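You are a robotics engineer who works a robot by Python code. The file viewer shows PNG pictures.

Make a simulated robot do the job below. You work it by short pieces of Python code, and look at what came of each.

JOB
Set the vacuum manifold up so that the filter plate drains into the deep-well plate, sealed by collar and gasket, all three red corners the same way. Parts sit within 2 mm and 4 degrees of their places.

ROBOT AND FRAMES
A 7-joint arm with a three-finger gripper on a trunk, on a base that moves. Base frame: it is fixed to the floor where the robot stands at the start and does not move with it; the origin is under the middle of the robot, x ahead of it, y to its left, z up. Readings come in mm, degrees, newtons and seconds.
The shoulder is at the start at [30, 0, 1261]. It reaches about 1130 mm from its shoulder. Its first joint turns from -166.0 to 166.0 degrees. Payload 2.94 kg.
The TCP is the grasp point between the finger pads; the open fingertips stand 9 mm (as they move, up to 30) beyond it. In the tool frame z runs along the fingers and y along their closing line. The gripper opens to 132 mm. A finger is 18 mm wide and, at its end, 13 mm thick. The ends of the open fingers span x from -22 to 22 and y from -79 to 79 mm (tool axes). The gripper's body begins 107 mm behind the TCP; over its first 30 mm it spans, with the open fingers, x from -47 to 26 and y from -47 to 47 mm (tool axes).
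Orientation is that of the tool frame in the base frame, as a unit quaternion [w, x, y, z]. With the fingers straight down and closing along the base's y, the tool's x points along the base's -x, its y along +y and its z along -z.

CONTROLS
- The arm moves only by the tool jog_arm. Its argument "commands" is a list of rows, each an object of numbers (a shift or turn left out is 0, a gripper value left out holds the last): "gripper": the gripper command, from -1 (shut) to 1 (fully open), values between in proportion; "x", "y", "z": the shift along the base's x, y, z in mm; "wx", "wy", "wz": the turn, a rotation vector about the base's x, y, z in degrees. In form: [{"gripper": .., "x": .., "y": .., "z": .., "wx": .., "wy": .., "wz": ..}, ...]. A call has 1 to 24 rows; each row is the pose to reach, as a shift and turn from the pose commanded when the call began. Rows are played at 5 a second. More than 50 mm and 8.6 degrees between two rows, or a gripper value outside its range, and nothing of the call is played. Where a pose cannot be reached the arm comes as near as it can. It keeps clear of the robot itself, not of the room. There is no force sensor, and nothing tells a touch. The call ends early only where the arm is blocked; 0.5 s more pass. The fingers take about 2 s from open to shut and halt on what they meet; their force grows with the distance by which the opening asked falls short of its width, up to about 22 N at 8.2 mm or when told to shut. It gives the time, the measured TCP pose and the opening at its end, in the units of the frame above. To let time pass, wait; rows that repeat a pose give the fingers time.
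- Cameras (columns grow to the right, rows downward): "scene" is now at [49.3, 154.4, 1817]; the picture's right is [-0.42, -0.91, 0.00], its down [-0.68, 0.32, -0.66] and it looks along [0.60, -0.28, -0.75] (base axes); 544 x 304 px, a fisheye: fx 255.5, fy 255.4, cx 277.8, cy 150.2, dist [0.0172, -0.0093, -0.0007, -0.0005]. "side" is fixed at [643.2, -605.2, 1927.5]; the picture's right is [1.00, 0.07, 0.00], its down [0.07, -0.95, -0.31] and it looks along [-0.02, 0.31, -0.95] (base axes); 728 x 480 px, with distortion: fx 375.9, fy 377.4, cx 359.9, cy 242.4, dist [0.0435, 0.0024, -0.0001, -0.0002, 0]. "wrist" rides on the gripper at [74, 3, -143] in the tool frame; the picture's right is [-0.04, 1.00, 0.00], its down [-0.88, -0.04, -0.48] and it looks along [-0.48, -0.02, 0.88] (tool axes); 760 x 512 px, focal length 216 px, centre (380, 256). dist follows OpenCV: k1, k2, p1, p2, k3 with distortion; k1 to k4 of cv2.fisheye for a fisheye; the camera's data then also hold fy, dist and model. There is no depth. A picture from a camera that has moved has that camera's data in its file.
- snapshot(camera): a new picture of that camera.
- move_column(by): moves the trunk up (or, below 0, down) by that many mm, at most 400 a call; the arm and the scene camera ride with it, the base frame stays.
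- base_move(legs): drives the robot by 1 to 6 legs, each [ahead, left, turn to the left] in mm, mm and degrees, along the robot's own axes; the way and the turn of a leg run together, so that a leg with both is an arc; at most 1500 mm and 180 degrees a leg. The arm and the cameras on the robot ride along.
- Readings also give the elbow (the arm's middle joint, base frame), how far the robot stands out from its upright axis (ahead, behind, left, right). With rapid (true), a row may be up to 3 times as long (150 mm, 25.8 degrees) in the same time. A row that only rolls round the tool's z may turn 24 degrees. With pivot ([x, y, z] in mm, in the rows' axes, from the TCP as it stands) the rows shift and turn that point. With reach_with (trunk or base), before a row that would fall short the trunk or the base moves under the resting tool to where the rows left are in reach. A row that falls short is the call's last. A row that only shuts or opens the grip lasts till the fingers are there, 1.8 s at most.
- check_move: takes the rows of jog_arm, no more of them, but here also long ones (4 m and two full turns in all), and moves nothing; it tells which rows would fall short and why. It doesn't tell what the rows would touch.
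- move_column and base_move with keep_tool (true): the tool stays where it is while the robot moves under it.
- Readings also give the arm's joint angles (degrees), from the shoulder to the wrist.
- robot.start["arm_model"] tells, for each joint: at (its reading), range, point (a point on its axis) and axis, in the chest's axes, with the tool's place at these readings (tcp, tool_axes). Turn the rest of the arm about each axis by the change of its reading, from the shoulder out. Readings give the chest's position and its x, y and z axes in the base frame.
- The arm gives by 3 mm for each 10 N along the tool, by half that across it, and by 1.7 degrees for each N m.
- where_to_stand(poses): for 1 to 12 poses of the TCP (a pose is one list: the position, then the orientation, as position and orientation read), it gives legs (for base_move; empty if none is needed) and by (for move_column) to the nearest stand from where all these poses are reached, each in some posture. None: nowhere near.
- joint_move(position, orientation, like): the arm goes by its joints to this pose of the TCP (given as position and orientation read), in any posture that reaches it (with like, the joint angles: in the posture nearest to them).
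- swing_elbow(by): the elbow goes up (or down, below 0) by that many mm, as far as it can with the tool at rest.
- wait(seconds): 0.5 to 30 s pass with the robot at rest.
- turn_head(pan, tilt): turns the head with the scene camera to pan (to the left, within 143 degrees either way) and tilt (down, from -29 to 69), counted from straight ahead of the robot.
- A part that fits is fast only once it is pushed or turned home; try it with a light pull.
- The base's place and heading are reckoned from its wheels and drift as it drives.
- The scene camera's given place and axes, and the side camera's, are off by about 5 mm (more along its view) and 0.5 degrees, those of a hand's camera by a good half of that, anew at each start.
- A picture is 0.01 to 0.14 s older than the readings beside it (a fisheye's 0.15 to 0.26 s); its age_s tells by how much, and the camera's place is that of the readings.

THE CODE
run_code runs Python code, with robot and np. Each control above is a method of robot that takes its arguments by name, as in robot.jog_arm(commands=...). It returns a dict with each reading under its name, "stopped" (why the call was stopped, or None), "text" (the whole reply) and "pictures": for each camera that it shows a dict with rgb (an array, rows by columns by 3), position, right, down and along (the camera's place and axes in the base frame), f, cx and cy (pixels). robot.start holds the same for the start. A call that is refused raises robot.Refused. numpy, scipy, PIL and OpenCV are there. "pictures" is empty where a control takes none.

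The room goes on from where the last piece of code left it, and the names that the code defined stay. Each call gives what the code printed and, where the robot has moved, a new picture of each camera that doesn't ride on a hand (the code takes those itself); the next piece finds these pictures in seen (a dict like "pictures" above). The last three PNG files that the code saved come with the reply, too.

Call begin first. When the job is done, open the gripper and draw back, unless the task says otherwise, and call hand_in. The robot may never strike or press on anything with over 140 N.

Request:
begin()

```text
The code runs in /workdir/runs/start0.
clock: 0.0
position: [436.1, -242.9, 1115.6]
orientation: [0.0, 0.0, 1.0, 0.0]
grip_width: 132.0
joint angles: [31.1, 3.5, 25.2, 108.5, 0.1, 42.7, -31.2]
elbow: [164.0, -84.1, 1661.7]
trunk travel left (down, up): [-325.0, 215.0]
robot x, y, heading: [0.6, 1.5, -0.2]
stands out: [502.0, 270.0, 272.0, 331.0]
chest position: [4.4, -1.4, 1260.4]
chest axes: [[1.0, 0.0, -0.0033], [0.0, 1.0, 0.0007], [0.0033, -0.0007, 1.0]]
head pan, tilt: [-25.0, 48.3]
at 0 s; pictures: scene, side
```

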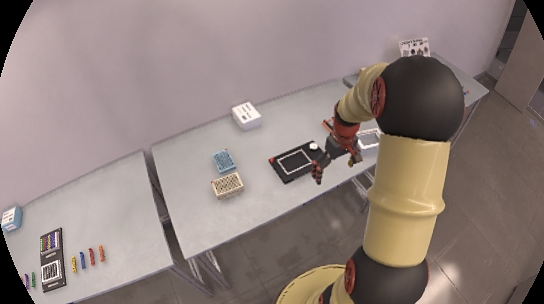

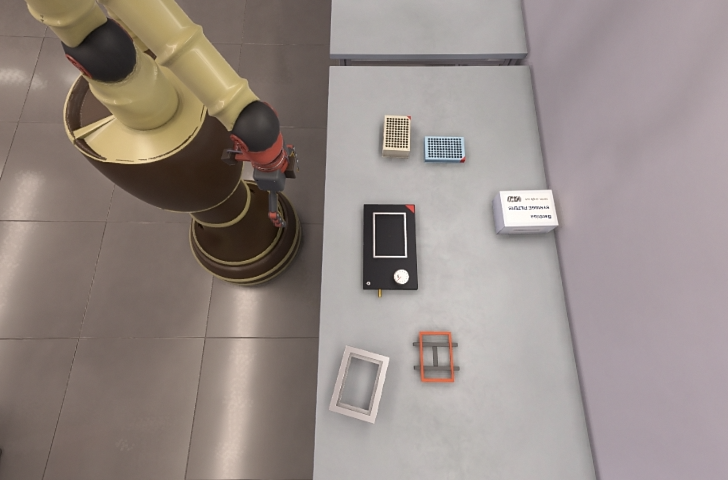

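```python
import cv2, json
from PIL import Image
s=robot.start
for k,v in s.items():
    if k!='pictures': print(k, v)
for k,p in s['pictures'].items():
    print(k,{a:b for a,b in p.items() if a!='rgb'})
def save(img,name,box=None,sc=1):
    if box: img=img[box[1]:box[3],box[0]:box[2]]
    if sc!=1: img=cv2.resize(img,None,fx=sc,fy=sc,interpolation=cv2.INTER_CUBIC)
    Image.fromarray(np.ascontiguousarray(img)).save(name)
save(s['pictures']['side']['rgb'],'a.png',(310,90,570,300),5)
save(s['pictures']['side']['rgb'],'b.png',(310,280,520,440),6)
w=robot.snapshot(camera='wrist')
print(w.keys())
save(w['pictures']['wrist']['rgb'],'c.png',None,2)
print({a:b for a,b in w['pictures']['wrist'].items() if a!='rgb'})
```

```text
stopped None
text clock: 0.0
position: [436.1, -242.9, 1115.6]
orientation: [0.0, 0.0, 1.0, 0.0]
grip_width: 132.0
joint angles: [31.1, 3.5, 25.2, 108.5, 0.1, 42.7, -31.2]
elbow: [164.0, -84.1, 1661.7]
trunk travel left (down, up): [-325.0, 215.0]
robot x, y, heading: [0.6, 1.5, -0.2]
stands out: [502.0, 270.0, 272.0, 331.0]
chest position: [4.4, -1.4, 1260.4]
chest axes: [[1.0, 0.0, -0.0033], [0.0, 1.0, 0.0007], [0.0033, -0.0007, 1.0]]
head pan, tilt: [-25.0, 48.3]
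clock 0.0
position [436.1, -242.9, 1115.6]
orientation [0.0, 0.0, 1.0, 0.0]
grip_width 132.0
joint angles [31.1, 3.5, 25.2, 108.5, 0.1, 42.7, -31.2]
elbow [164.0, -84.1, 1661.7]
trunk travel left (down, up) [-325.0, 215.0]
robot x, y, heading [0.6, 1.5, -0.2]
stands out [502.0, 270.0, 272.0, 331.0]
chest position [4.4, -1.4, 1260.4]
chest axes [[1.0, 0.0, -0.0033], [0.0, 1.0, 0.0007], [0.0033, -0.0007, 1.0]]
head pan, tilt [-25.0, 48.3]
arm_model {'at': [31.1, 3.49, 25.16, 108.5, 0.1, 42.73, -31.18], 'range': [[-164.0, 164.0], [-84.0, 118.0], [-26.0, 95.0], [2.0, 147.0], [-164.0, 164.0], [-115.0, 115.0], [-172.0, 172.0]], 'point': [[26.4, 0.8, -176.8], [25.8, 0.9, 1.2], [36.8, -5.9, 224.4], [159.2, -80.0, 401.1], [262.4, -142.2, 332.9], [426.6, -241.0, 127.7], [426.9, -241.0, 57.7]], 'axis': [[0.0033, -0.0007, -1.0], [0.5166, 0.8562, 0.0011], [0.5166, 0.8562, 0.0011], [0.5166, 0.8562, 0.0011], [0.5846, -0.3518, -0.7311], [0.5176, 0.8556, 0.0022], [0.0056, -0.0008, -1.0]], 'slides': [False, False, False, False, False, False, False], 'tcp': [428.1, -241.2, -140.3], 'tool_axes': [[-1.0, -0.0001, -0.0056], [-0.0001, 1.0, -0.0008], [0.0056, -0.0008, -1.0]]}
scene {'position': array([  49.3,  154.4, 1817. ]), 'right': array([-4.234e-01, -9.059e-01,  7.000e-04]), 'down': array([-0.6786,  0.3166, -0.6628]), 'along': array([ 0.6002, -0.2811, -0.7488]), 'f': 255.5, 'cx': 277.8, 'cy': 150.2, 'fy': 255.4, 'dist': array([ 0.0172, -0.0093, -0.0007, -0.0005]), 'model': 'fisheye', 'age_s': 0.192}
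wrist {'position': array([ 361.6, -238.6, 1258.7]), 'right': array([0.0425, 0.9991, 0.0016]), 'down': array([ 0.879 , -0.0382,  0.4753]), 'along': array([ 0.475 , -0.0189, -0.8798]), 'f': 215.7, 'cx': 380.0, 'cy': 256.0, 'age_s': 0.098}
side {'position': array([ 643.2, -605.2, 1927.5]), 'right': array([0.9972, 0.0743, 0.    ]), 'down': array([ 0.0707, -0.9486, -0.3085]), 'along': array([-0.0229,  0.3076, -0.9512]), 'f': 375.9, 'cx': 359.9, 'cy': 242.4, 'fy': 377.4, 'dist': array([ 0.0435,  0.0024, -0.0001, -0.0002,  0.    ]), 'model': 'radial', 'age_s': 0.094}
dict_keys(['stopped', 'text', 'taken', 'pictures'])
{'position': array([ 361.6, -238.6, 1258.7]), 'right': array([0.0425, 0.9991, 0.0016]), 'down': array([ 0.879 , -0.0382,  0.4753]), 'along': array([ 0.475 , -0.0189, -0.8798]), 'f': 215.7, 'cx': 380.0, 'cy': 256.0, 'age_s': 0.098}
at 0 s; pictures: a.png, b.png, c.png
```

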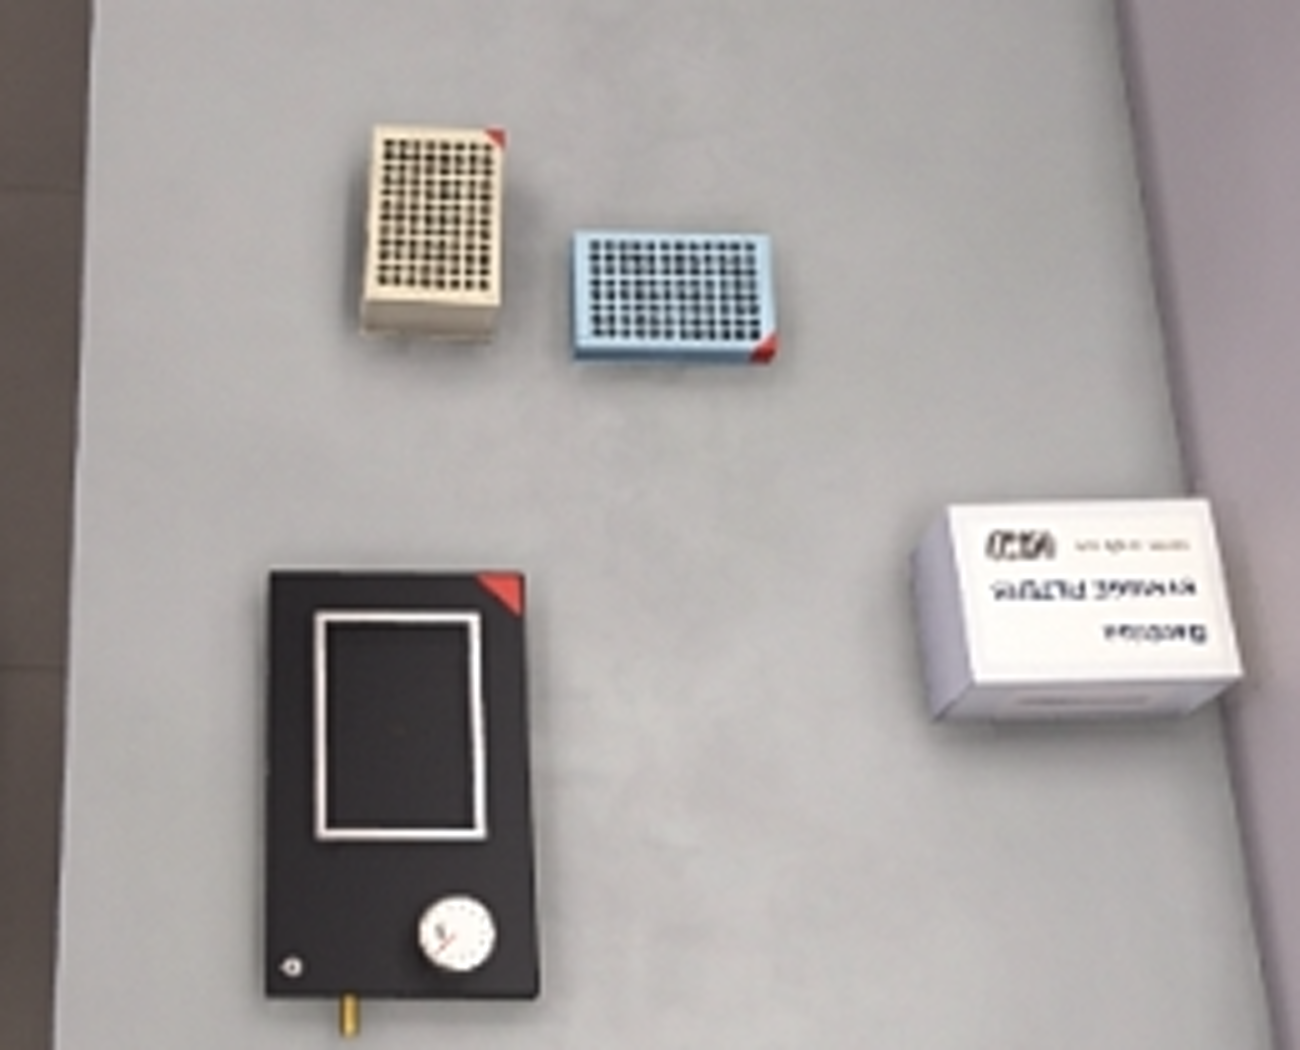

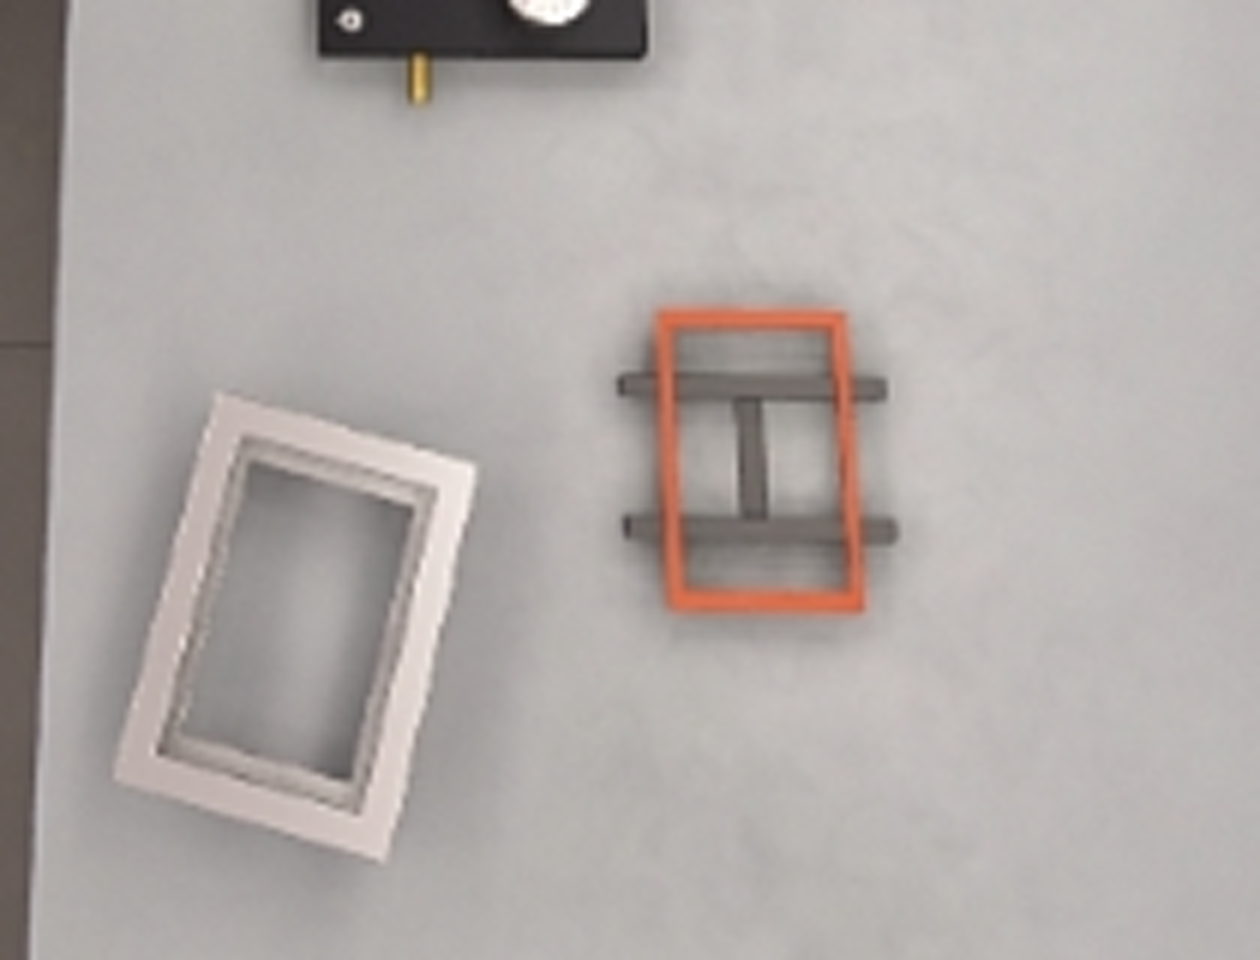

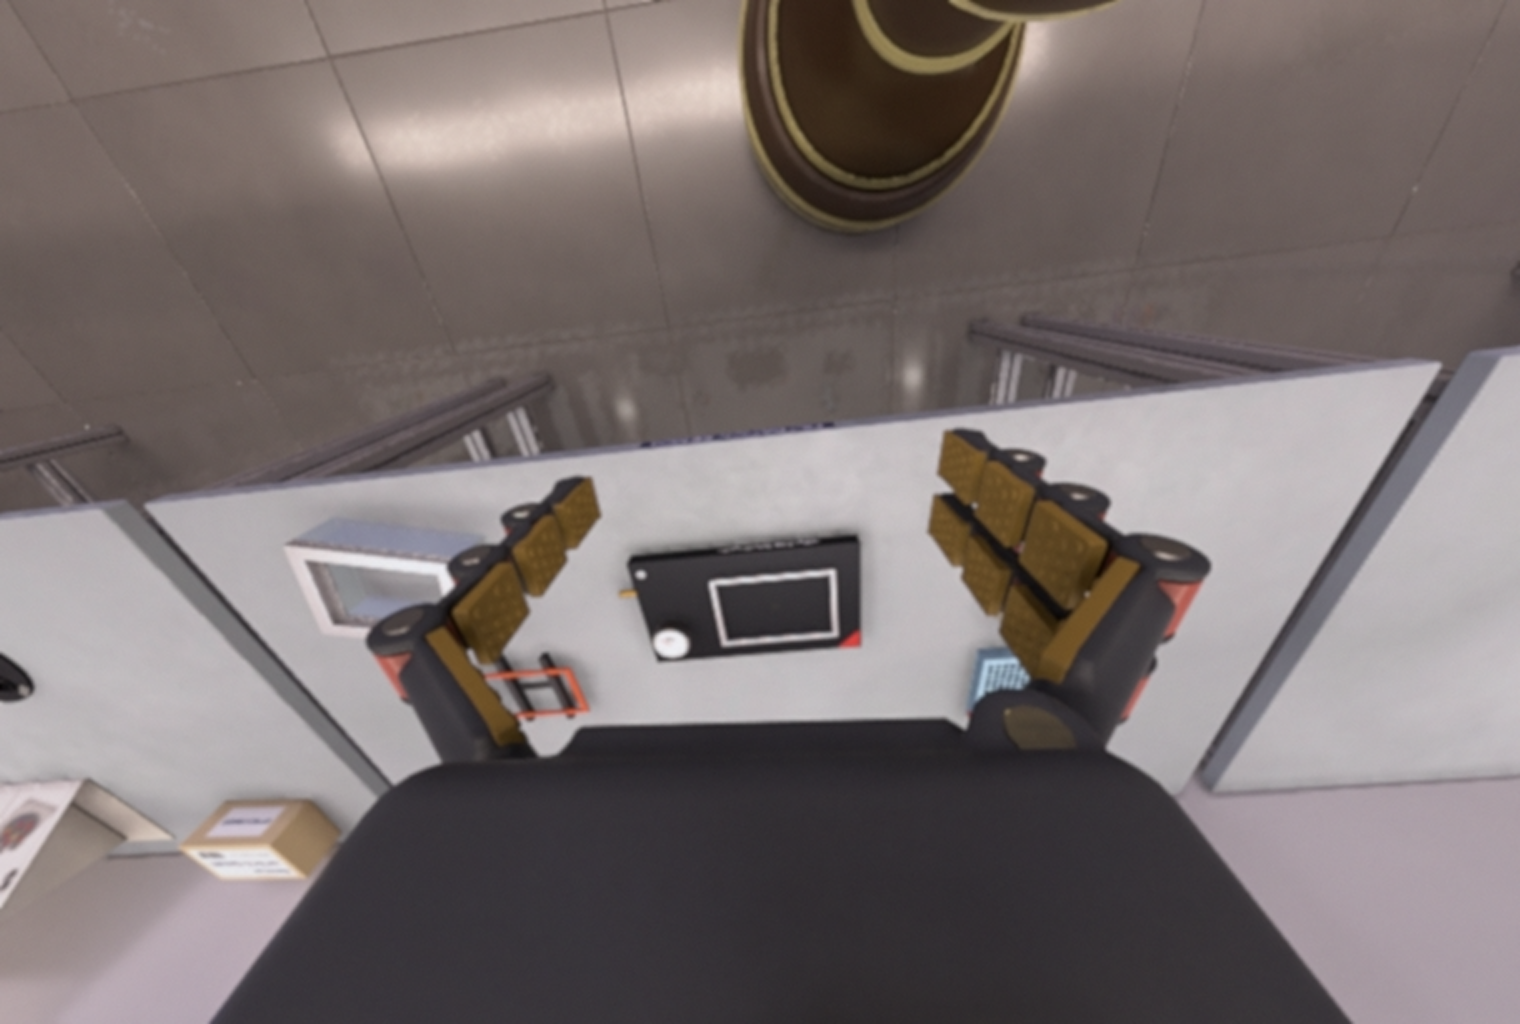

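```python
from scipy.spatial.transform import Rotation as Rot
from scipy.optimize import least_squares
import pickle, time
def camR(p):
    R=np.array([p['right'],p['down'],p['along']],float)
    u,s_,vt=np.linalg.svd(R); return u@vt
def Kmat(p): return np.array([[p['f'],0,p['cx']],[0,p.get('fy',p['f']),p['cy']],[0,0,1.]])
def proj(p,X):
    X=np.atleast_2d(np.array(X,float)); C=(X-p['position'])@camR(p).T
    m=p.get('model')
    if m=='fisheye':
        return cv2.fisheye.projectPoints(C.reshape(-1,1,3),np.zeros(3),np.zeros(3),Kmat(p),np.array(p['dist']))[0].reshape(-1,2)
    if m=='radial':
        return cv2.projectPoints(C,np.zeros(3),np.zeros(3),Kmat(p),np.array(p['dist']))[0].reshape(-1,2)
    return np.c_[p['f']*C[:,0]/C[:,2]+p['cx'],p['f']*C[:,1]/C[:,2]+p['cy']]
def ray(p,uv):
    uv=np.array(uv,float).reshape(-1,1,2); m=p.get('model')
    if m=='fisheye': n=cv2.fisheye.undistortPoints(uv,Kmat(p),np.array(p['dist'])).reshape(-1,2)
    elif m=='radial': n=cv2.undistortPoints(uv,Kmat(p),np.array(p['dist'])).reshape(-1,2)
    else: n=(uv.reshape(-1,2)-[p['cx'],p['cy']])/p['f']
    d=np.c_[n,np.ones(len(n))]@camR(p); return d/np.linalg.norm(d,axis=1)[:,None]
def onz(p,uv,z):
    d=ray(p,uv); t=(z-p['position'][2])/d[:,2]; return p['position']+d*t[:,None]
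def tri(obs):
    A=np.zeros((3,3));b=np.zeros(3)
    for p,uv in obs:
        d=ray(p,uv)[0];M=np.eye(3)-np.outer(d,d);A+=M;b+=M@p['position']
    X=np.linalg.solve(A,b); return X,[np.round(proj(p,X)[0]-uv,1) for p,uv in obs]
np.set_printoptions(precision=2,suppress=True,linewidth=160)
S0=s['pictures']['side'];W0=w['pictures']['wrist'];H0=s['pictures']['scene']
def sa(x,y): return (310+(x+.5)/5-.5,90+(y+.5)/5-.5)
def sb(x,y): return (310+(x+.5)/6-.5,280+(y+.5)/6-.5)
def wc(x,y): return ((x+.5)/2-.5,(y+.5)/2-.5)
for n,a,b in [('redcorner',sa(523,573),wc(861,647)),('rim1',sa(314,612),wc(837,569)),('rim2',sa(484,613),wc(839,638)),('rim3',sa(487,838),wc(721,646)),('rim4',sa(316,838),wc(709,579)),('gauge',sa(457,933),wc(671,643)),('collar',sb(114,776),wc(286,545)),('gask',sb(846,311),wc(590,712)),('table',(329,66),wc(1438,364))]:
    print(n,tri([(S0,a),(W0,b)]))
```

```text
redcorner (array([ 774.66, -127.2 ,  861.71]), [array([-0.1,  0.5]), array([0.7, 0.3])])
rim1 (array([ 648.1 , -164.21,  867.73]), [array([-0.1,  0.3]), array([0.5, 0.2])])
rim2 (array([ 751.15, -157.55,  868.35]), [array([-0.1,  0.4]), array([0.4, 0.2])])
rim3 (array([ 756.78, -300.98,  870.96]), [array([-0.5,  0.8]), array([1. , 0.6])])
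rim4 (array([ 657.46, -306.72,  866.66]), [array([-0.5,  0.7]), array([0.9, 0.6])])
gauge (array([ 741.04, -359.69,  878.63]), [array([-0.4,  0.6]), array([0.8, 0.5])])
collar (array([ 572.01, -713.02,  900.19]), [array([-0.4,  0.2]), array([0.6, 0.3])])
gask (array([ 885.86, -498.88,  858.9 ]), [array([-0.3,  0.3]), array([0.4, 0.2])])
table (array([458.57, 393.69, 837.43]), [array([-0.1, -0.1]), array([-0.3,  0.1])])
at 0 s; pictures: none, as the robot has not moved
```

```python
for n,uv,z in [('beige',sa(438,215),880),('blue',sa(672,290),862),('nest',sa(400,725),868),('collar',sb(297,625),900),('gasket',sb(760,460),860),('edge1',(329,66),838),('edge2',(314,470),838)]:
    print(n,onz(S0,uv,z))
r=robot.base_move(legs=[[90,-270,0]])
print(r['text'])
```

```text
beige [[710.26 111.67 880.  ]]
blue [[864.4   78.98 862.  ]]
nest [[ 704.2  -231.69  868.  ]]
collar [[ 644.43 -649.25  900.  ]]
gasket [[ 847.49 -566.28  860.  ]]
edge1 [[458.9  392.88 838.  ]]
edge2 [[ 546.47 -859.04  838.  ]]
clock: 2.1
position: [522.5, -508.4, 1117.4]
orientation: [0.001, 0.0, 1.0, 0.0]
grip_width: 132.0
joint angles: [30.9, 3.2, 25.2, 108.7, 0.1, 42.8, -31.0]
elbow: [252.9, -347.2, 1662.1]
trunk travel left (down, up): [-325.0, 215.0]
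robot x, y, heading: [86.6, -269.2, -0.2]
stands out: [500.0, 278.0, 274.0, 328.0]
chest position: [91.7, -266.9, 1260.2]
chest axes: [[1.0, -0.002, -0.0026], [0.002, 1.0, -0.0006], [0.0026, 0.0005, 1.0]]
head pan, tilt: [-25.0, 48.3]
at 2 s; pictures: scene, side
```

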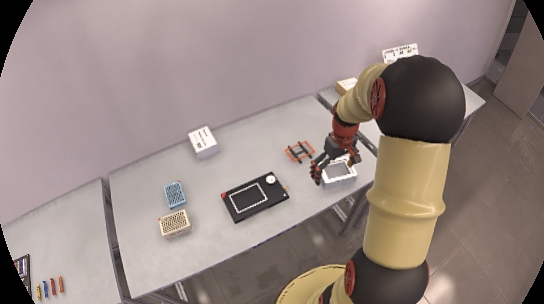

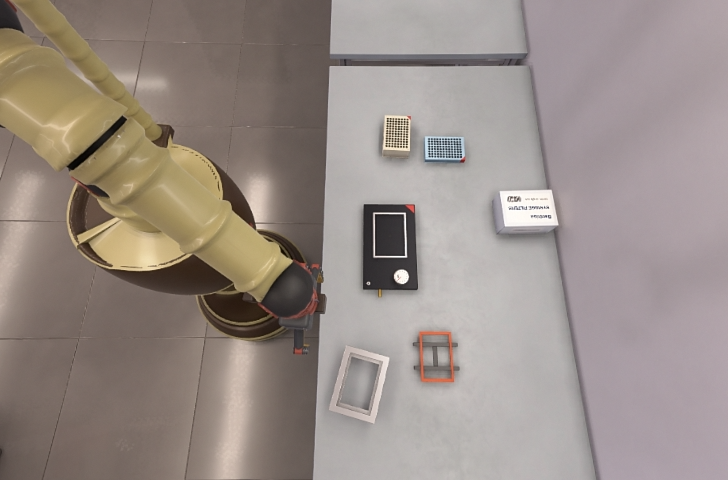

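```python
R0=Rot.from_quat([0,1,0,0])
def q2R(q): return Rot.from_quat([q[1],q[2],q[3],q[0]])
def Ryaw(yaw,tilt=0,roll=0):
    # tilt about tool y, roll about tool x
    return Rot.from_euler('z',yaw,degrees=True)*R0*Rot.from_euler('y',tilt,degrees=True)*Rot.from_euler('x',roll,degrees=True)
st={'p':np.array(r['position'],float),'R':q2R(r['orientation']),'last':r,'g':1.0}
def sync():
    st['p']=np.array(st['last']['position'],float); st['R']=q2R(st['last']['orientation'])
def report(r):
    Rm=q2R(r['orientation']); e=(Rm*R0.inv()).as_euler('zyx',degrees=True)
    print('pos',r['position'],'dcmd',np.round(np.array(r['position'])-st['p'],1),'yaw/p/r',np.round(e,2),'dR',np.round((Rm*st['R'].inv()).as_rotvec(degrees=True),2),'grip',r['grip_width'],'stopped',r['stopped'],'chestz',r['chest position'][2],'t',r['clock'])
def mkrows(p,R,step,astep,g=None):
    dp=np.array(p,float)-st['p']; rv=(R*st['R'].inv()).as_rotvec(degrees=True)
    n=max(1,int(np.ceil(max(np.linalg.norm(dp)/step,np.linalg.norm(rv)/astep))))
    return dp,rv,n
def go(p=None,R=None,step=35,astep=7,g=None,quiet=False,hold=0):
    p=st['p'].copy() if p is None else np.array(p,float); R=st['R'] if R is None else R
    dp,rv,n=mkrows(p,R,step,astep)
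    p0=st['p'].copy();Rs=st['R']
    i=0
    while i<n:
        m=min(n-i,24-hold); rows=[]
        for k in range(1,m+1):
            d=dp*k/n; v=rv*k/n
            row=dict(x=d[0],y=d[1],z=d[2],wx=v[0],wy=v[1],wz=v[2])
            if g is not None: row['gripper']=g
            rows.append({a:float(b) for a,b in row.items()})
        if i+m==n: rows+= [rows[-1]]*hold
        r=robot.jog_arm(commands=rows); i+=m
        st['p']=p0+dp*i/n; st['R']=Rot.from_rotvec(rv*i/n,degrees=True)*Rs; st['last']=r
        if r['stopped']:
            report(r); print(r['text']); raise RuntimeError('stopped')
    if g is not None: st['g']=g
    if not quiet: report(r)
    return r
def grip(g,n=1):
    r=robot.jog_arm(commands=[{'gripper':float(g)}]*n); st['last']=r; st['g']=g; report(r); return r
def gw(w): return w/66.-1
shots={}
def shot(name,cam='wrist'):
    p=robot.snapshot(camera=cam)['pictures'][cam]
    p=dict(p); p['tcp']=np.array(st['last']['position'],float); p['q']=st['last']['orientation']; p['gw']=st['last']['grip_width']; p['ja']=st['last']['joint angles']
    shots[name]=p; return p
go([640,-650,1060],Ryaw(0))
p=shot('c0'); save(p['rgb'],'a.png',None,2)
go([840,-566,1020],Ryaw(0))
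p=shot('g0'); save(p['rgb'],'b.png',None,2)
print(st['last']['text'])
```

```text
pos [640.9, -651.1, 1061.3] dcmd [ 0.9 -1.1  1.3] yaw/p/r [0.   0.   0.11] dR [0.11 0.   0.  ] grip 132.0 stopped None chestz 1259.8 t 4.5
pos [841.3, -567.0, 1018.7] dcmd [ 1.3 -1.  -1.3] yaw/p/r [-0.    0.11  0.11] dR [0.11 0.11 0.  ] grip 132.0 stopped None chestz 1259.1 t 6.9
clock: 6.9
position: [841.3, -567.0, 1018.7]
orientation: [-0.001, 0.0, 1.0, 0.001]
grip_width: 132.0
joint angles: [22.5, 51.7, 12.3, 55.5, 0.1, 60.3, -22.6]
elbow: [482.7, -417.4, 1460.3]
joints allow a turn about the tool's z of: [190.0, -150.0]
trunk travel left (down, up): [-325.0, 215.0]
robot x, y, heading: [86.5, -268.8, -0.2]
stands out: [815.0, 278.0, 271.0, 386.0]
chest position: [96.5, -268.9, 1259.1]
chest axes: [[1.0, -0.0018, -0.0068], [0.0018, 1.0, 0.0015], [0.0068, -0.0015, 1.0]]
head pan, tilt: [-25.0, 48.3]
at 7 s; pictures: scene, side, a.png, b.png
```

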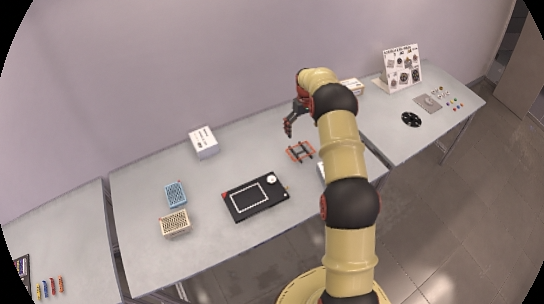

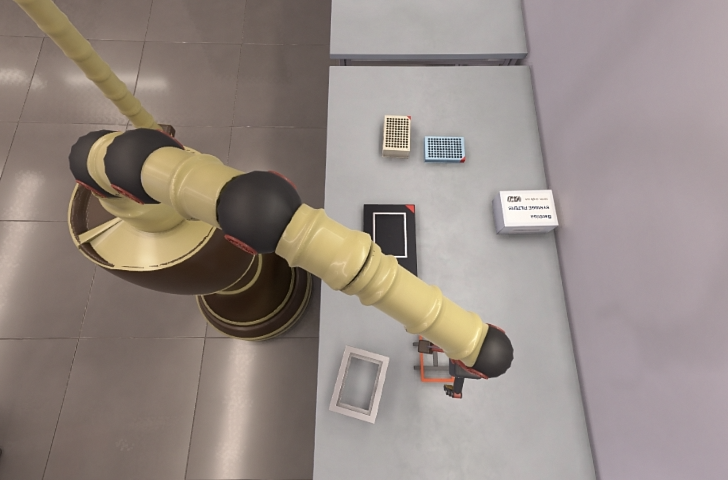

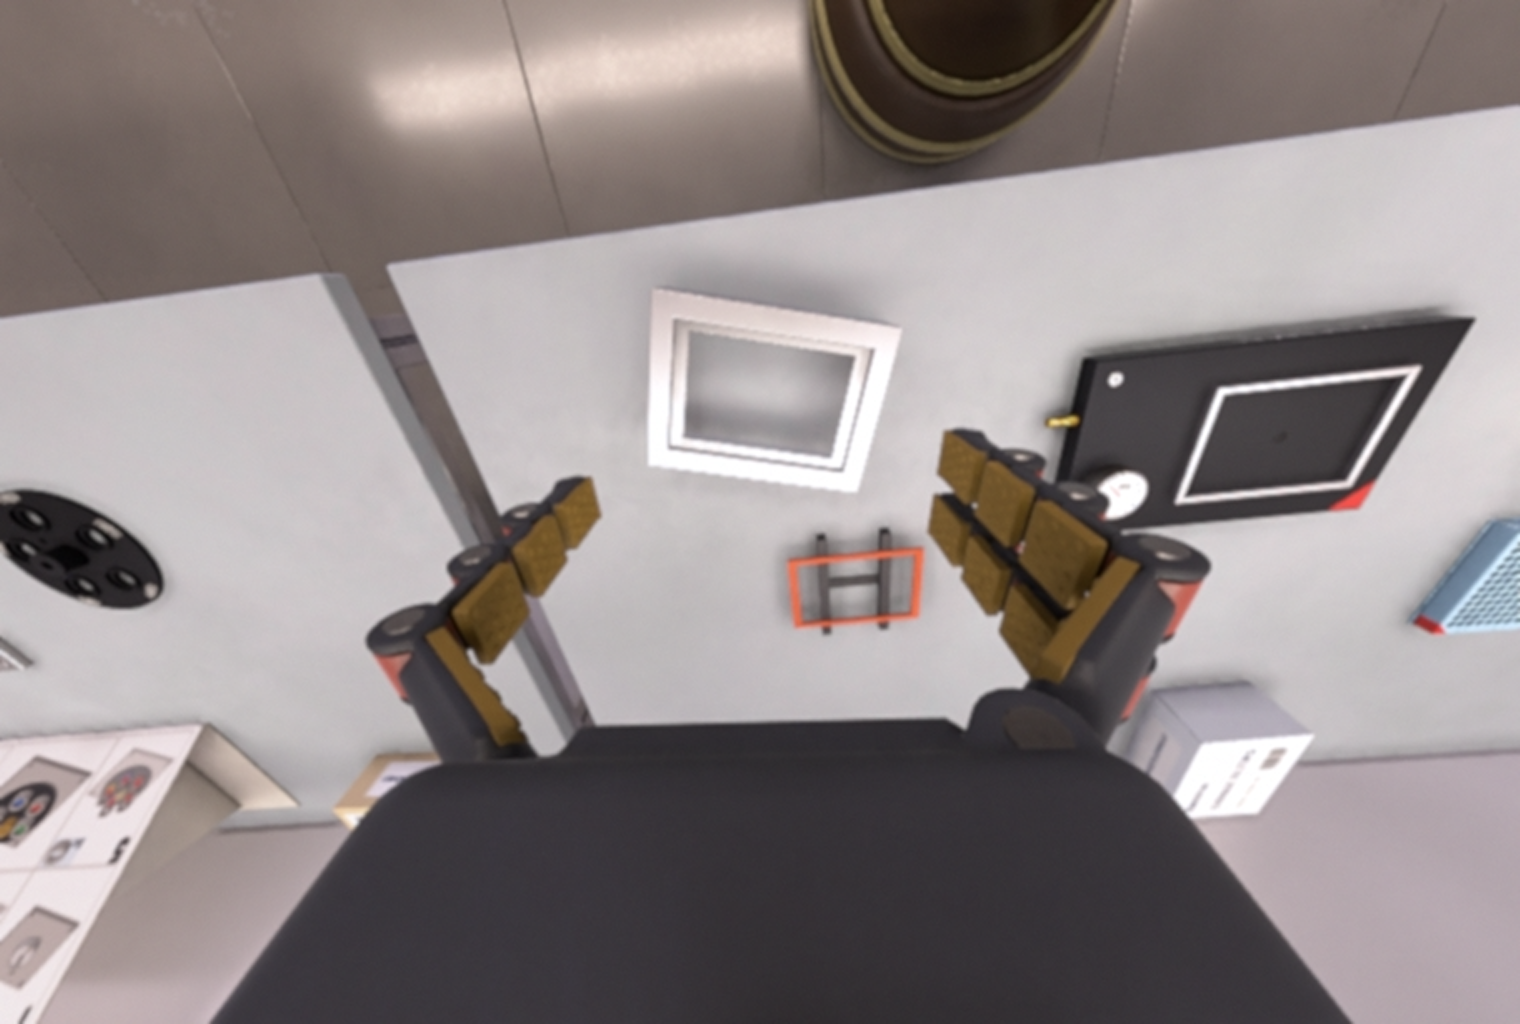

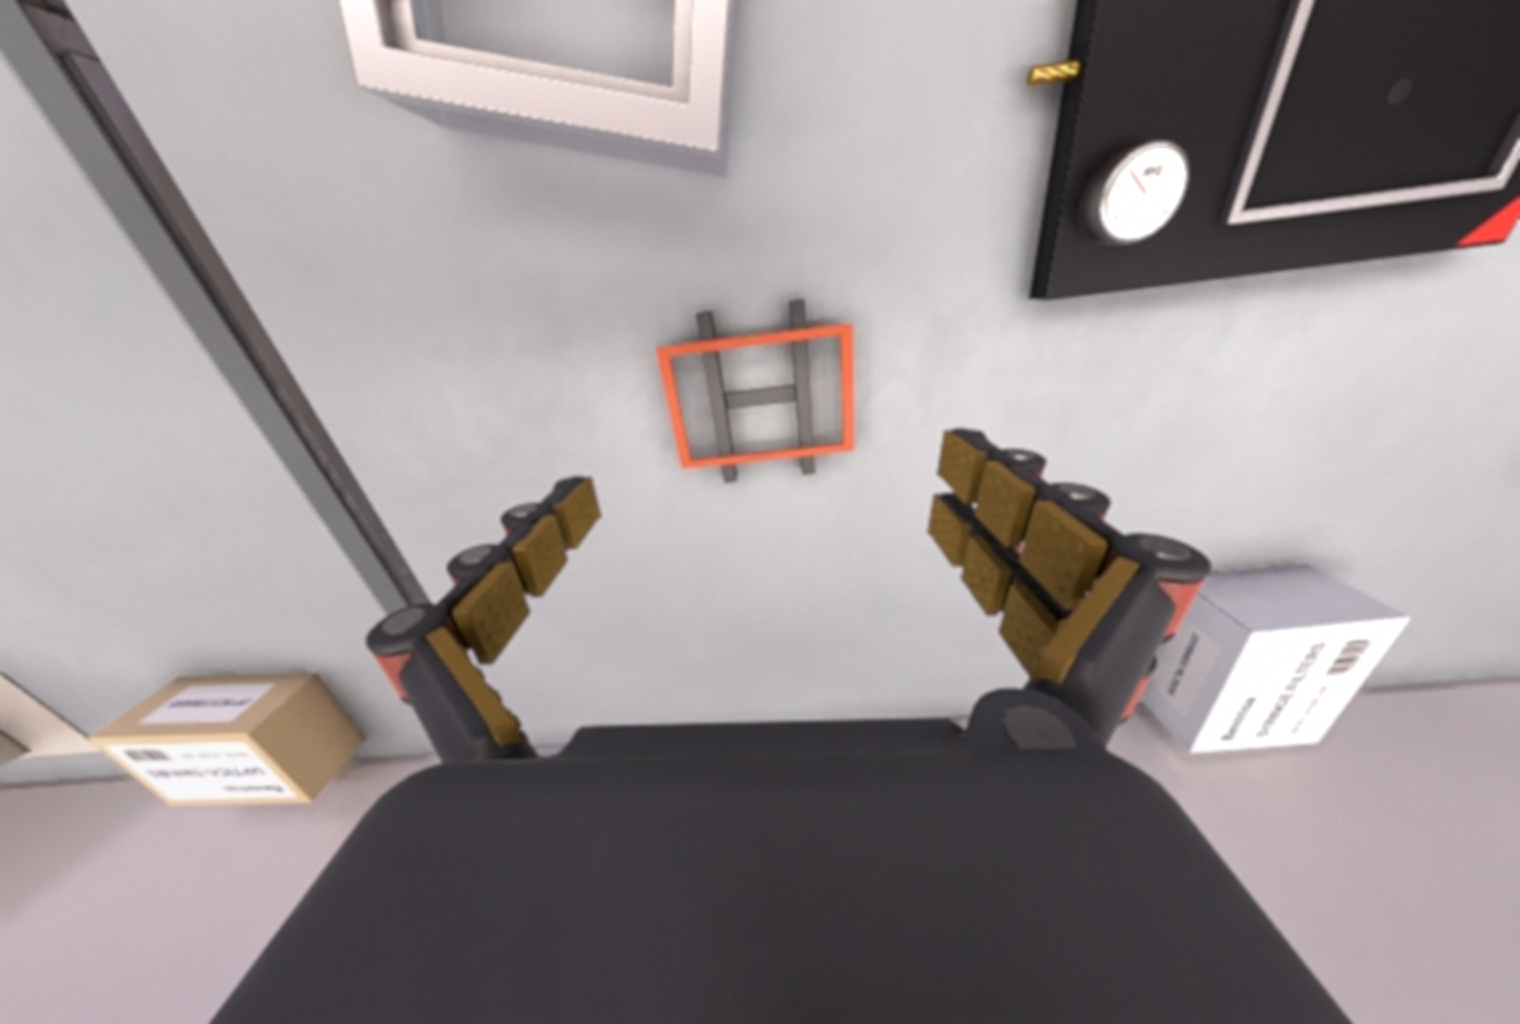

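```python
go([850,-566,920],Ryaw(0)); p=shot('g1'); save(p['rgb'],'a.png',(200,80,560,360),4)
go([850,-566,930],Ryaw(-60)); p=shot('g2')
go([850,-566,950],Ryaw(45)); p=shot('g3')
go([850,-566,915],Ryaw(97)); p=shot('g4'); save(p['rgb'],'b.png',(200,80,560,360),4)
go([850,-640,915],Ryaw(97,-25)); p=shot('g5'); save(p['rgb'],'c.png',(200,80,560,360),4)
print(st['last']['joint angles'], p['position'],p['along'])
```

```text
pos [851.1, -567.6, 919.5] dcmd [ 1.1 -1.6 -0.5] yaw/p/r [0.   0.   0.11] dR [0.11 0.   0.  ] grip 132.0 stopped None chestz 1259.1 t 8.8
pos [850.2, -567.9, 928.7] dcmd [ 0.2 -1.9 -1.3] yaw/p/r [-60.16   0.14   0.21] dR [ 0.21  0.14 -0.16] grip 132.0 stopped None chestz 1259.1 t 11.7
pos [850.7, -567.5, 949.8] dcmd [ 0.7 -1.5 -0.2] yaw/p/r [44.92  0.19  0.17] dR [ 0.17  0.19 -0.08] grip 132.0 stopped None chestz 1259.1 t 15.1
pos [849.4, -567.5, 915.2] dcmd [-0.6 -1.5  0.2] yaw/p/r [97.29  0.4  -0.11] dR [-0.11  0.4   0.29] grip 132.0 stopped None chestz 1259.1 t 17.0
pos [850.6, -624.0, 912.8] dcmd [ 0.6 16.  -2.2] yaw/p/r [96.66  2.93 19.09] dR [-5.73 -0.14  0.28] grip 132.0 stopped None chestz 1250.2 t 18.5
[30.8, 89.4, -7.1, 23.1, 14.8, 86.9, -130.4] [ 863.5 -740.  1023.2] [-0.08  0.74 -0.67]
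at 19 s; pictures: scene, side, a.png, b.png, c.png
```

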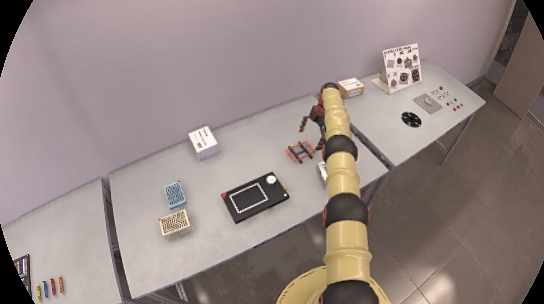

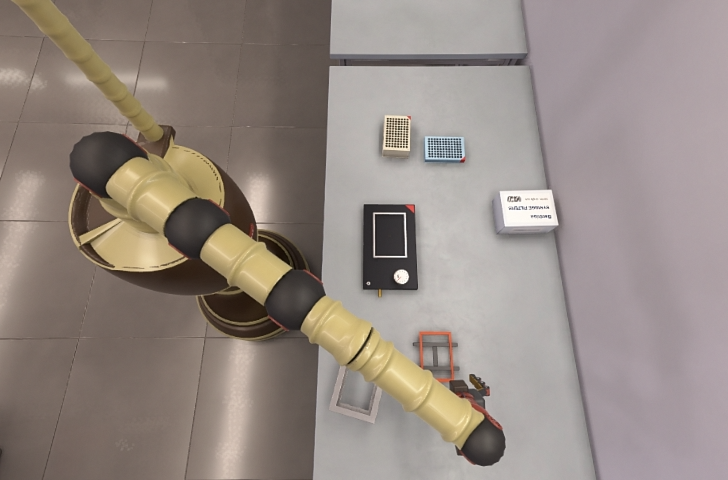

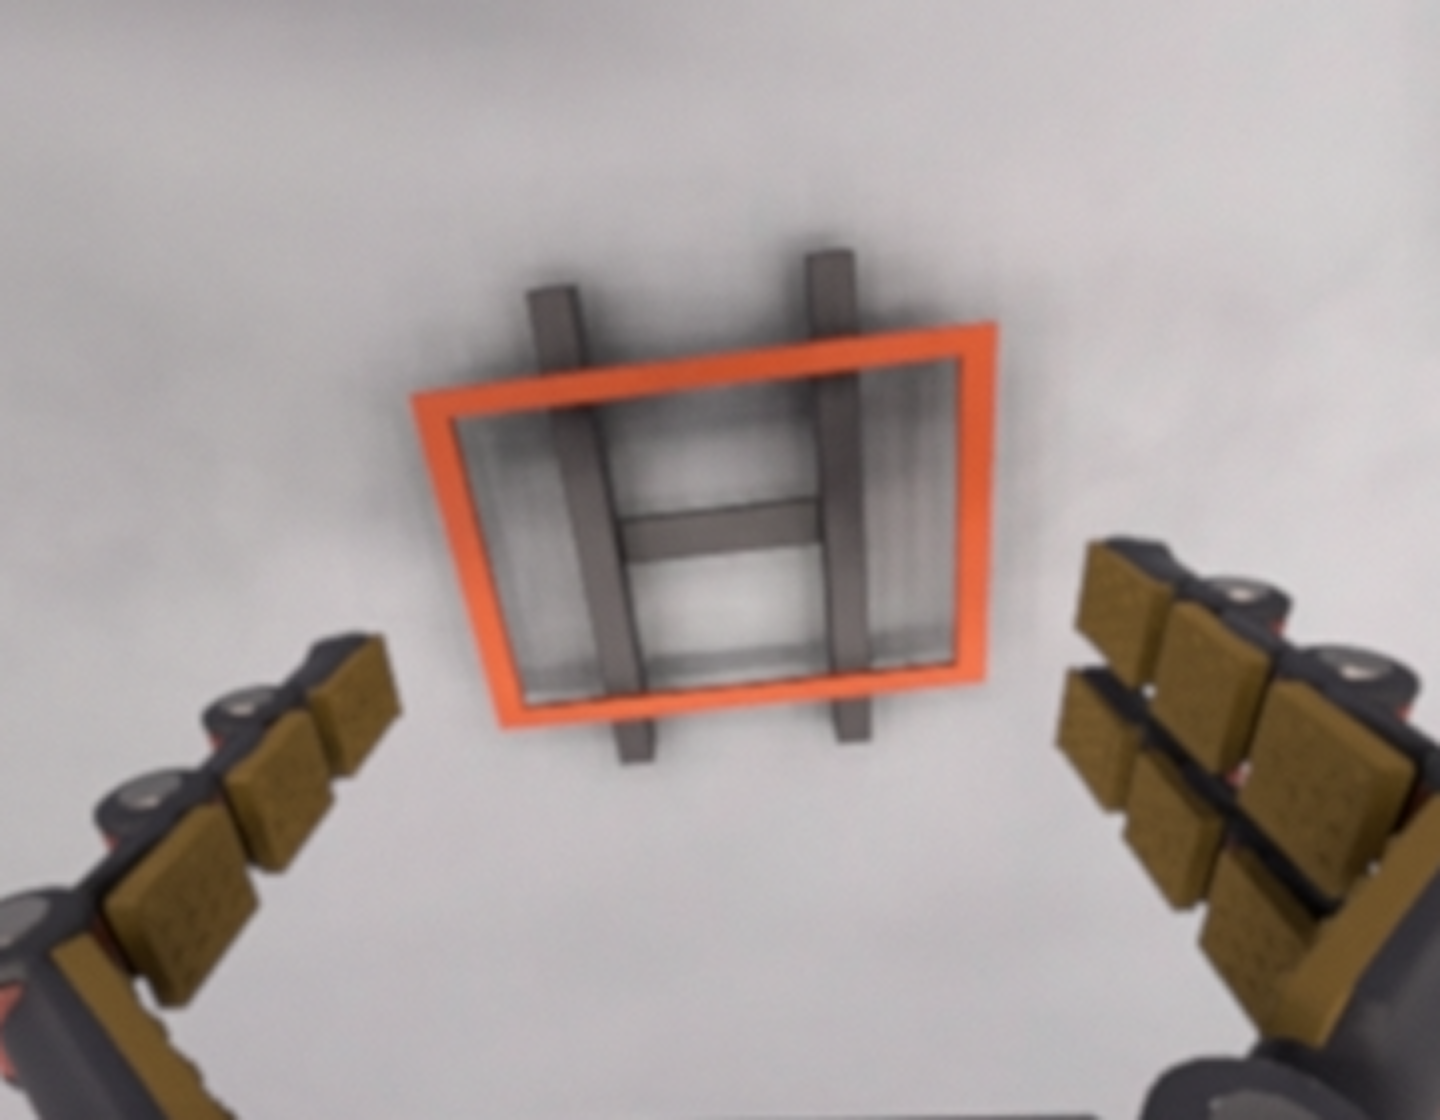

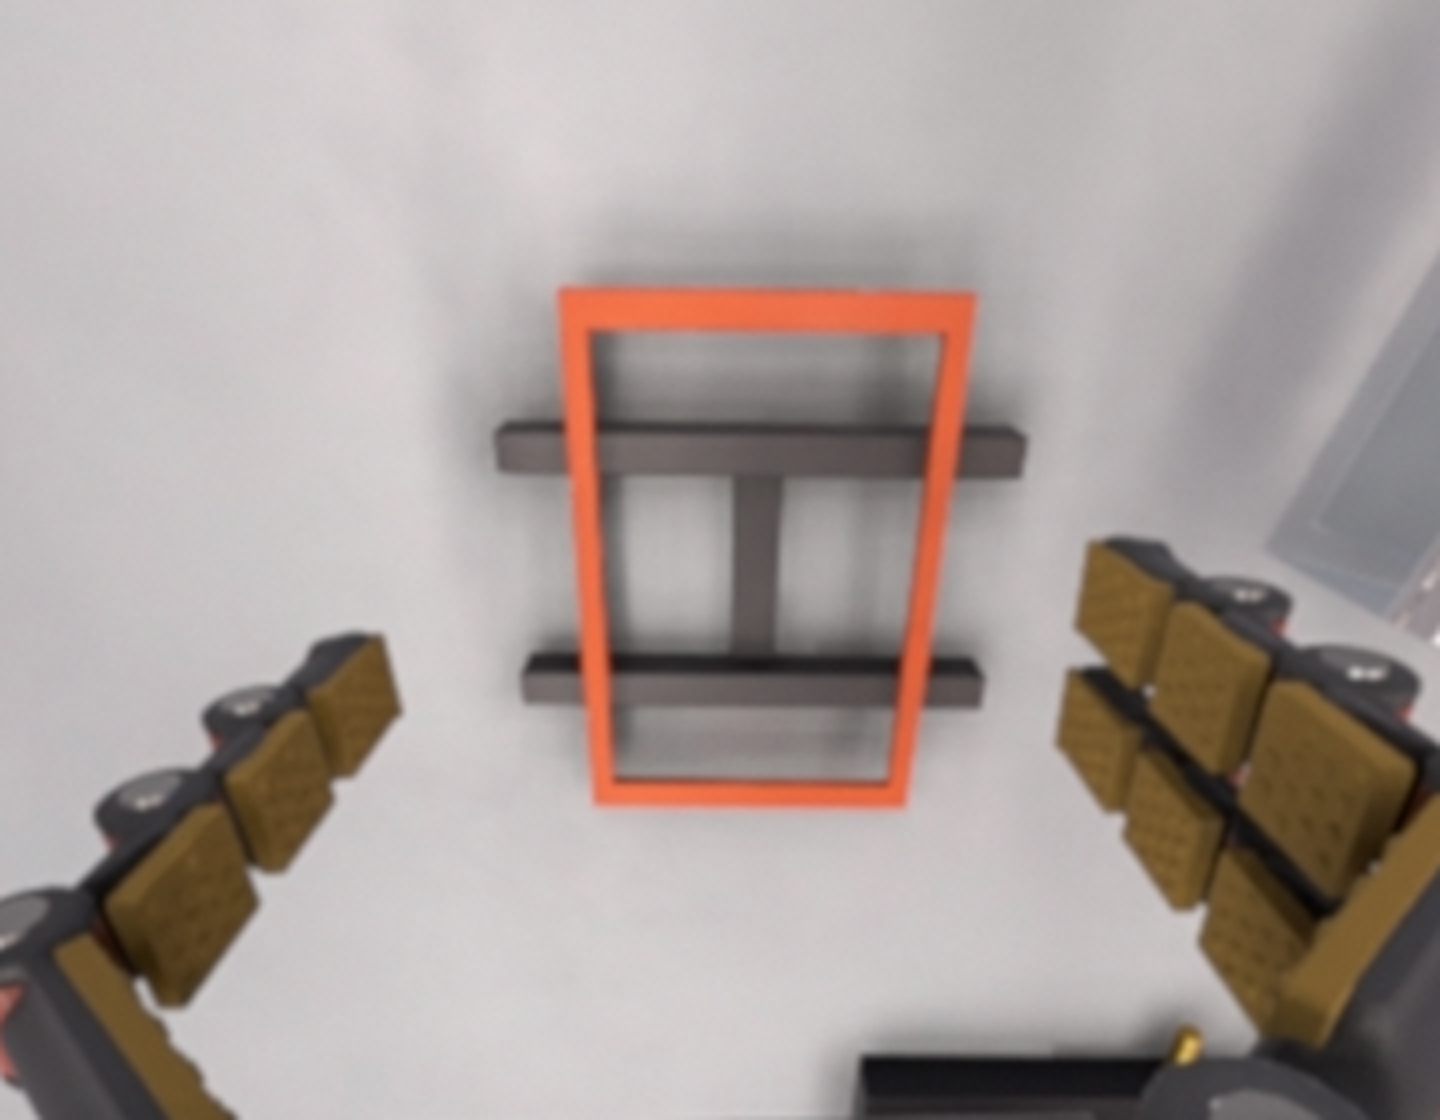

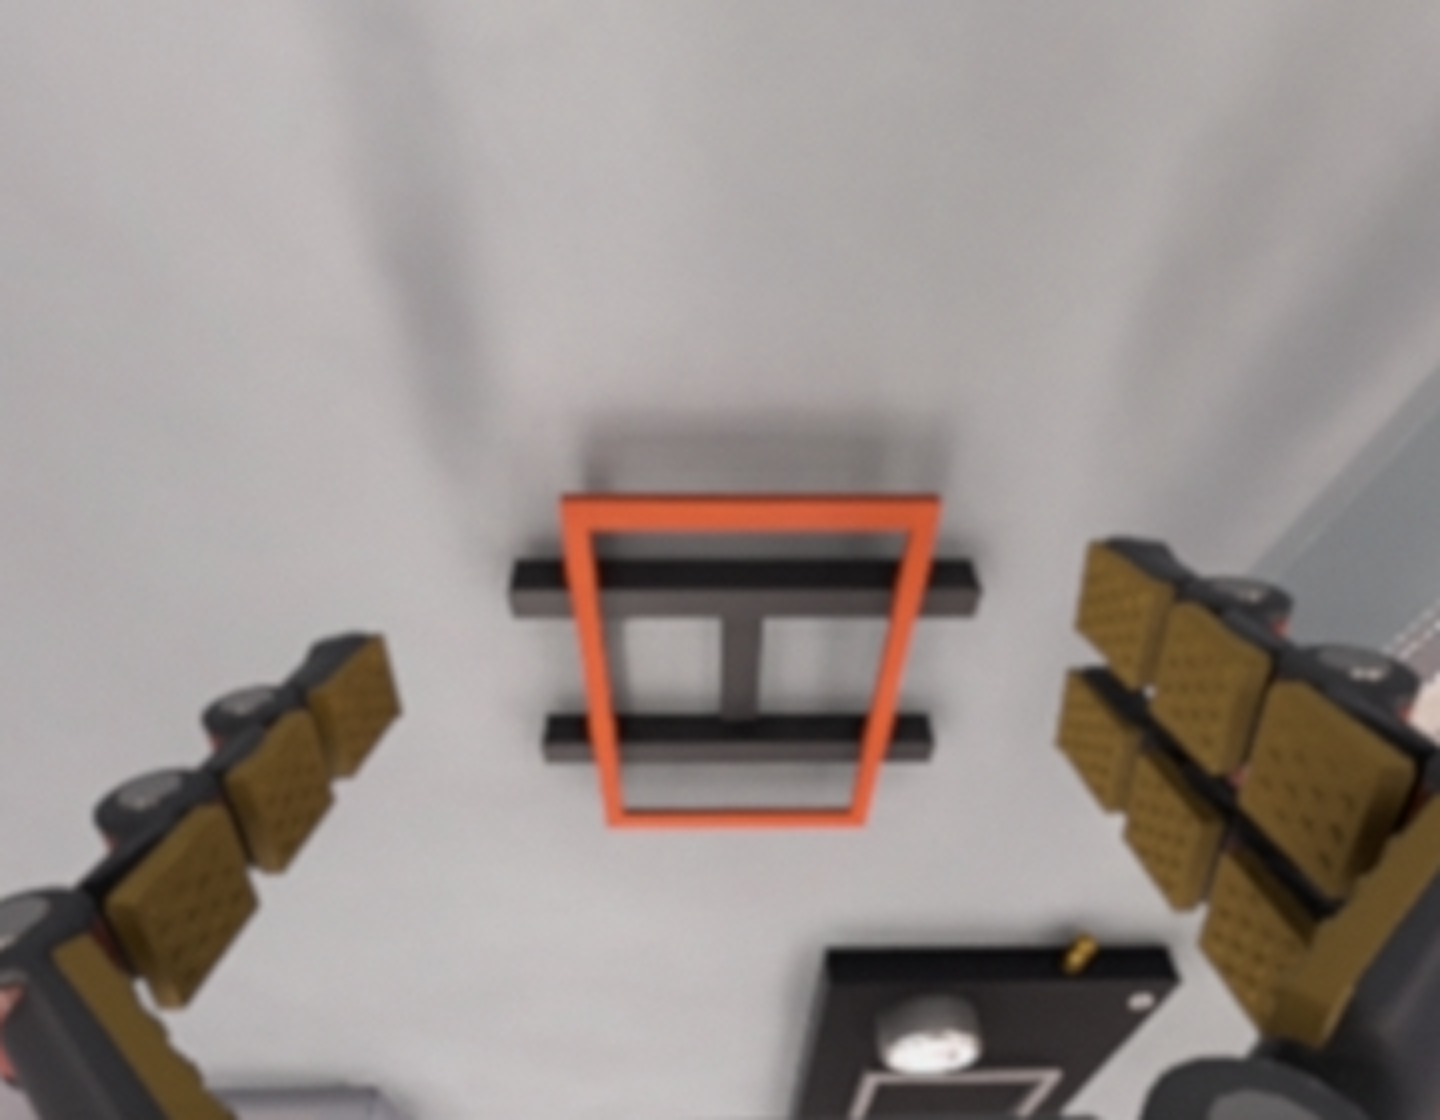

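```python
print(st['last']['text'])
sync()
go([830,-600,990],Ryaw(90)); 
go([645,-650,960],Ryaw(80)); p=shot('c1'); save(p['rgb'],'a.png',(200,40,560,360),4)
go([645,-650,960],Ryaw(-10)); p=shot('c2'); save(p['rgb'],'b.png',(200,40,560,360),4)
go([645,-650,980],Ryaw(-60)); p=shot('c3')
go([645,-590,950],Ryaw(-100,-25)); p=shot('c4'); save(p['rgb'],'c.png',(200,80,560,400),4)
print(st['last']['joint angles'], p['position'],p['along'])
```

```text
clock: 18.5
position: [850.6, -624.0, 912.8]
orientation: [-0.107, 0.739, -0.652, -0.129]
grip_width: 132.0
joint angles: [30.8, 89.4, -7.1, 23.1, 14.8, 86.9, -130.4]
elbow: [503.3, -497.2, 1243.4]
out of reach, approached as far as the arm can: row 4 (row 4: the arm is stretched; short by 18.0 mm and 6.0 degrees)
joints allow a turn about the tool's z of: [300.0, -40.0]
trunk travel left (down, up): [-325.0, 215.0]
robot x, y, heading: [86.4, -268.8, -0.2]
stands out: [855.0, 278.0, 270.0, 506.0]
chest position: [95.7, -270.9, 1250.2]
chest axes: [[1.0, -0.002, -0.0065], [0.002, 1.0, 0.0024], [0.0065, -0.0024, 1.0]]
head pan, tilt: [-25.0, 48.3]
pos [828.1, -598.2, 993.6] dcmd [-1.9  1.8  3.6] yaw/p/r [89.84 -0.49 -0.16] dR [-0.16 -0.49 -0.16] grip 132.0 stopped None chestz 1260.0 t 19.9
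pos [643.2, -648.5, 961.3] dcmd [-1.8  1.5  1.3] yaw/p/r [79.93 -0.53 -0.45] dR [-0.45 -0.53 -0.07] grip 132.0 stopped None chestz 1262.2 t 21.8
pos [643.5, -648.3, 962.7] dcmd [-1.5  1.7  2.7] yaw/p/r [-10.33   0.71  -0.17] dR [-0.17  0.7  -0.33] grip 132.0 stopped None chestz 1262.2 t 24.7
pos [641.7, -649.8, 982.4] dcmd [-3.3  0.2  2.4] yaw/p/r [-60.1    0.59   0.34] dR [ 0.34  0.6  -0.1 ] grip 132.0 stopped None chestz 1261.0 t 26.7
pos [643.9, -590.2, 953.1] dcmd [-1.1 -0.2  3.1] yaw/p/r [-99.16   4.49 -24.56] dR [ 0.1   0.23 -0.19] grip 132.0 stopped None chestz 1266.5 t 28.6
[21.2, 29.6, 32.3, 86.5, -45.4, 35.4, 117.4] [ 669.7 -464.6 1051.6] [-0.16 -0.78 -0.6 ]
at 29 s; pictures: scene, side, a.png, b.png, c.png
```

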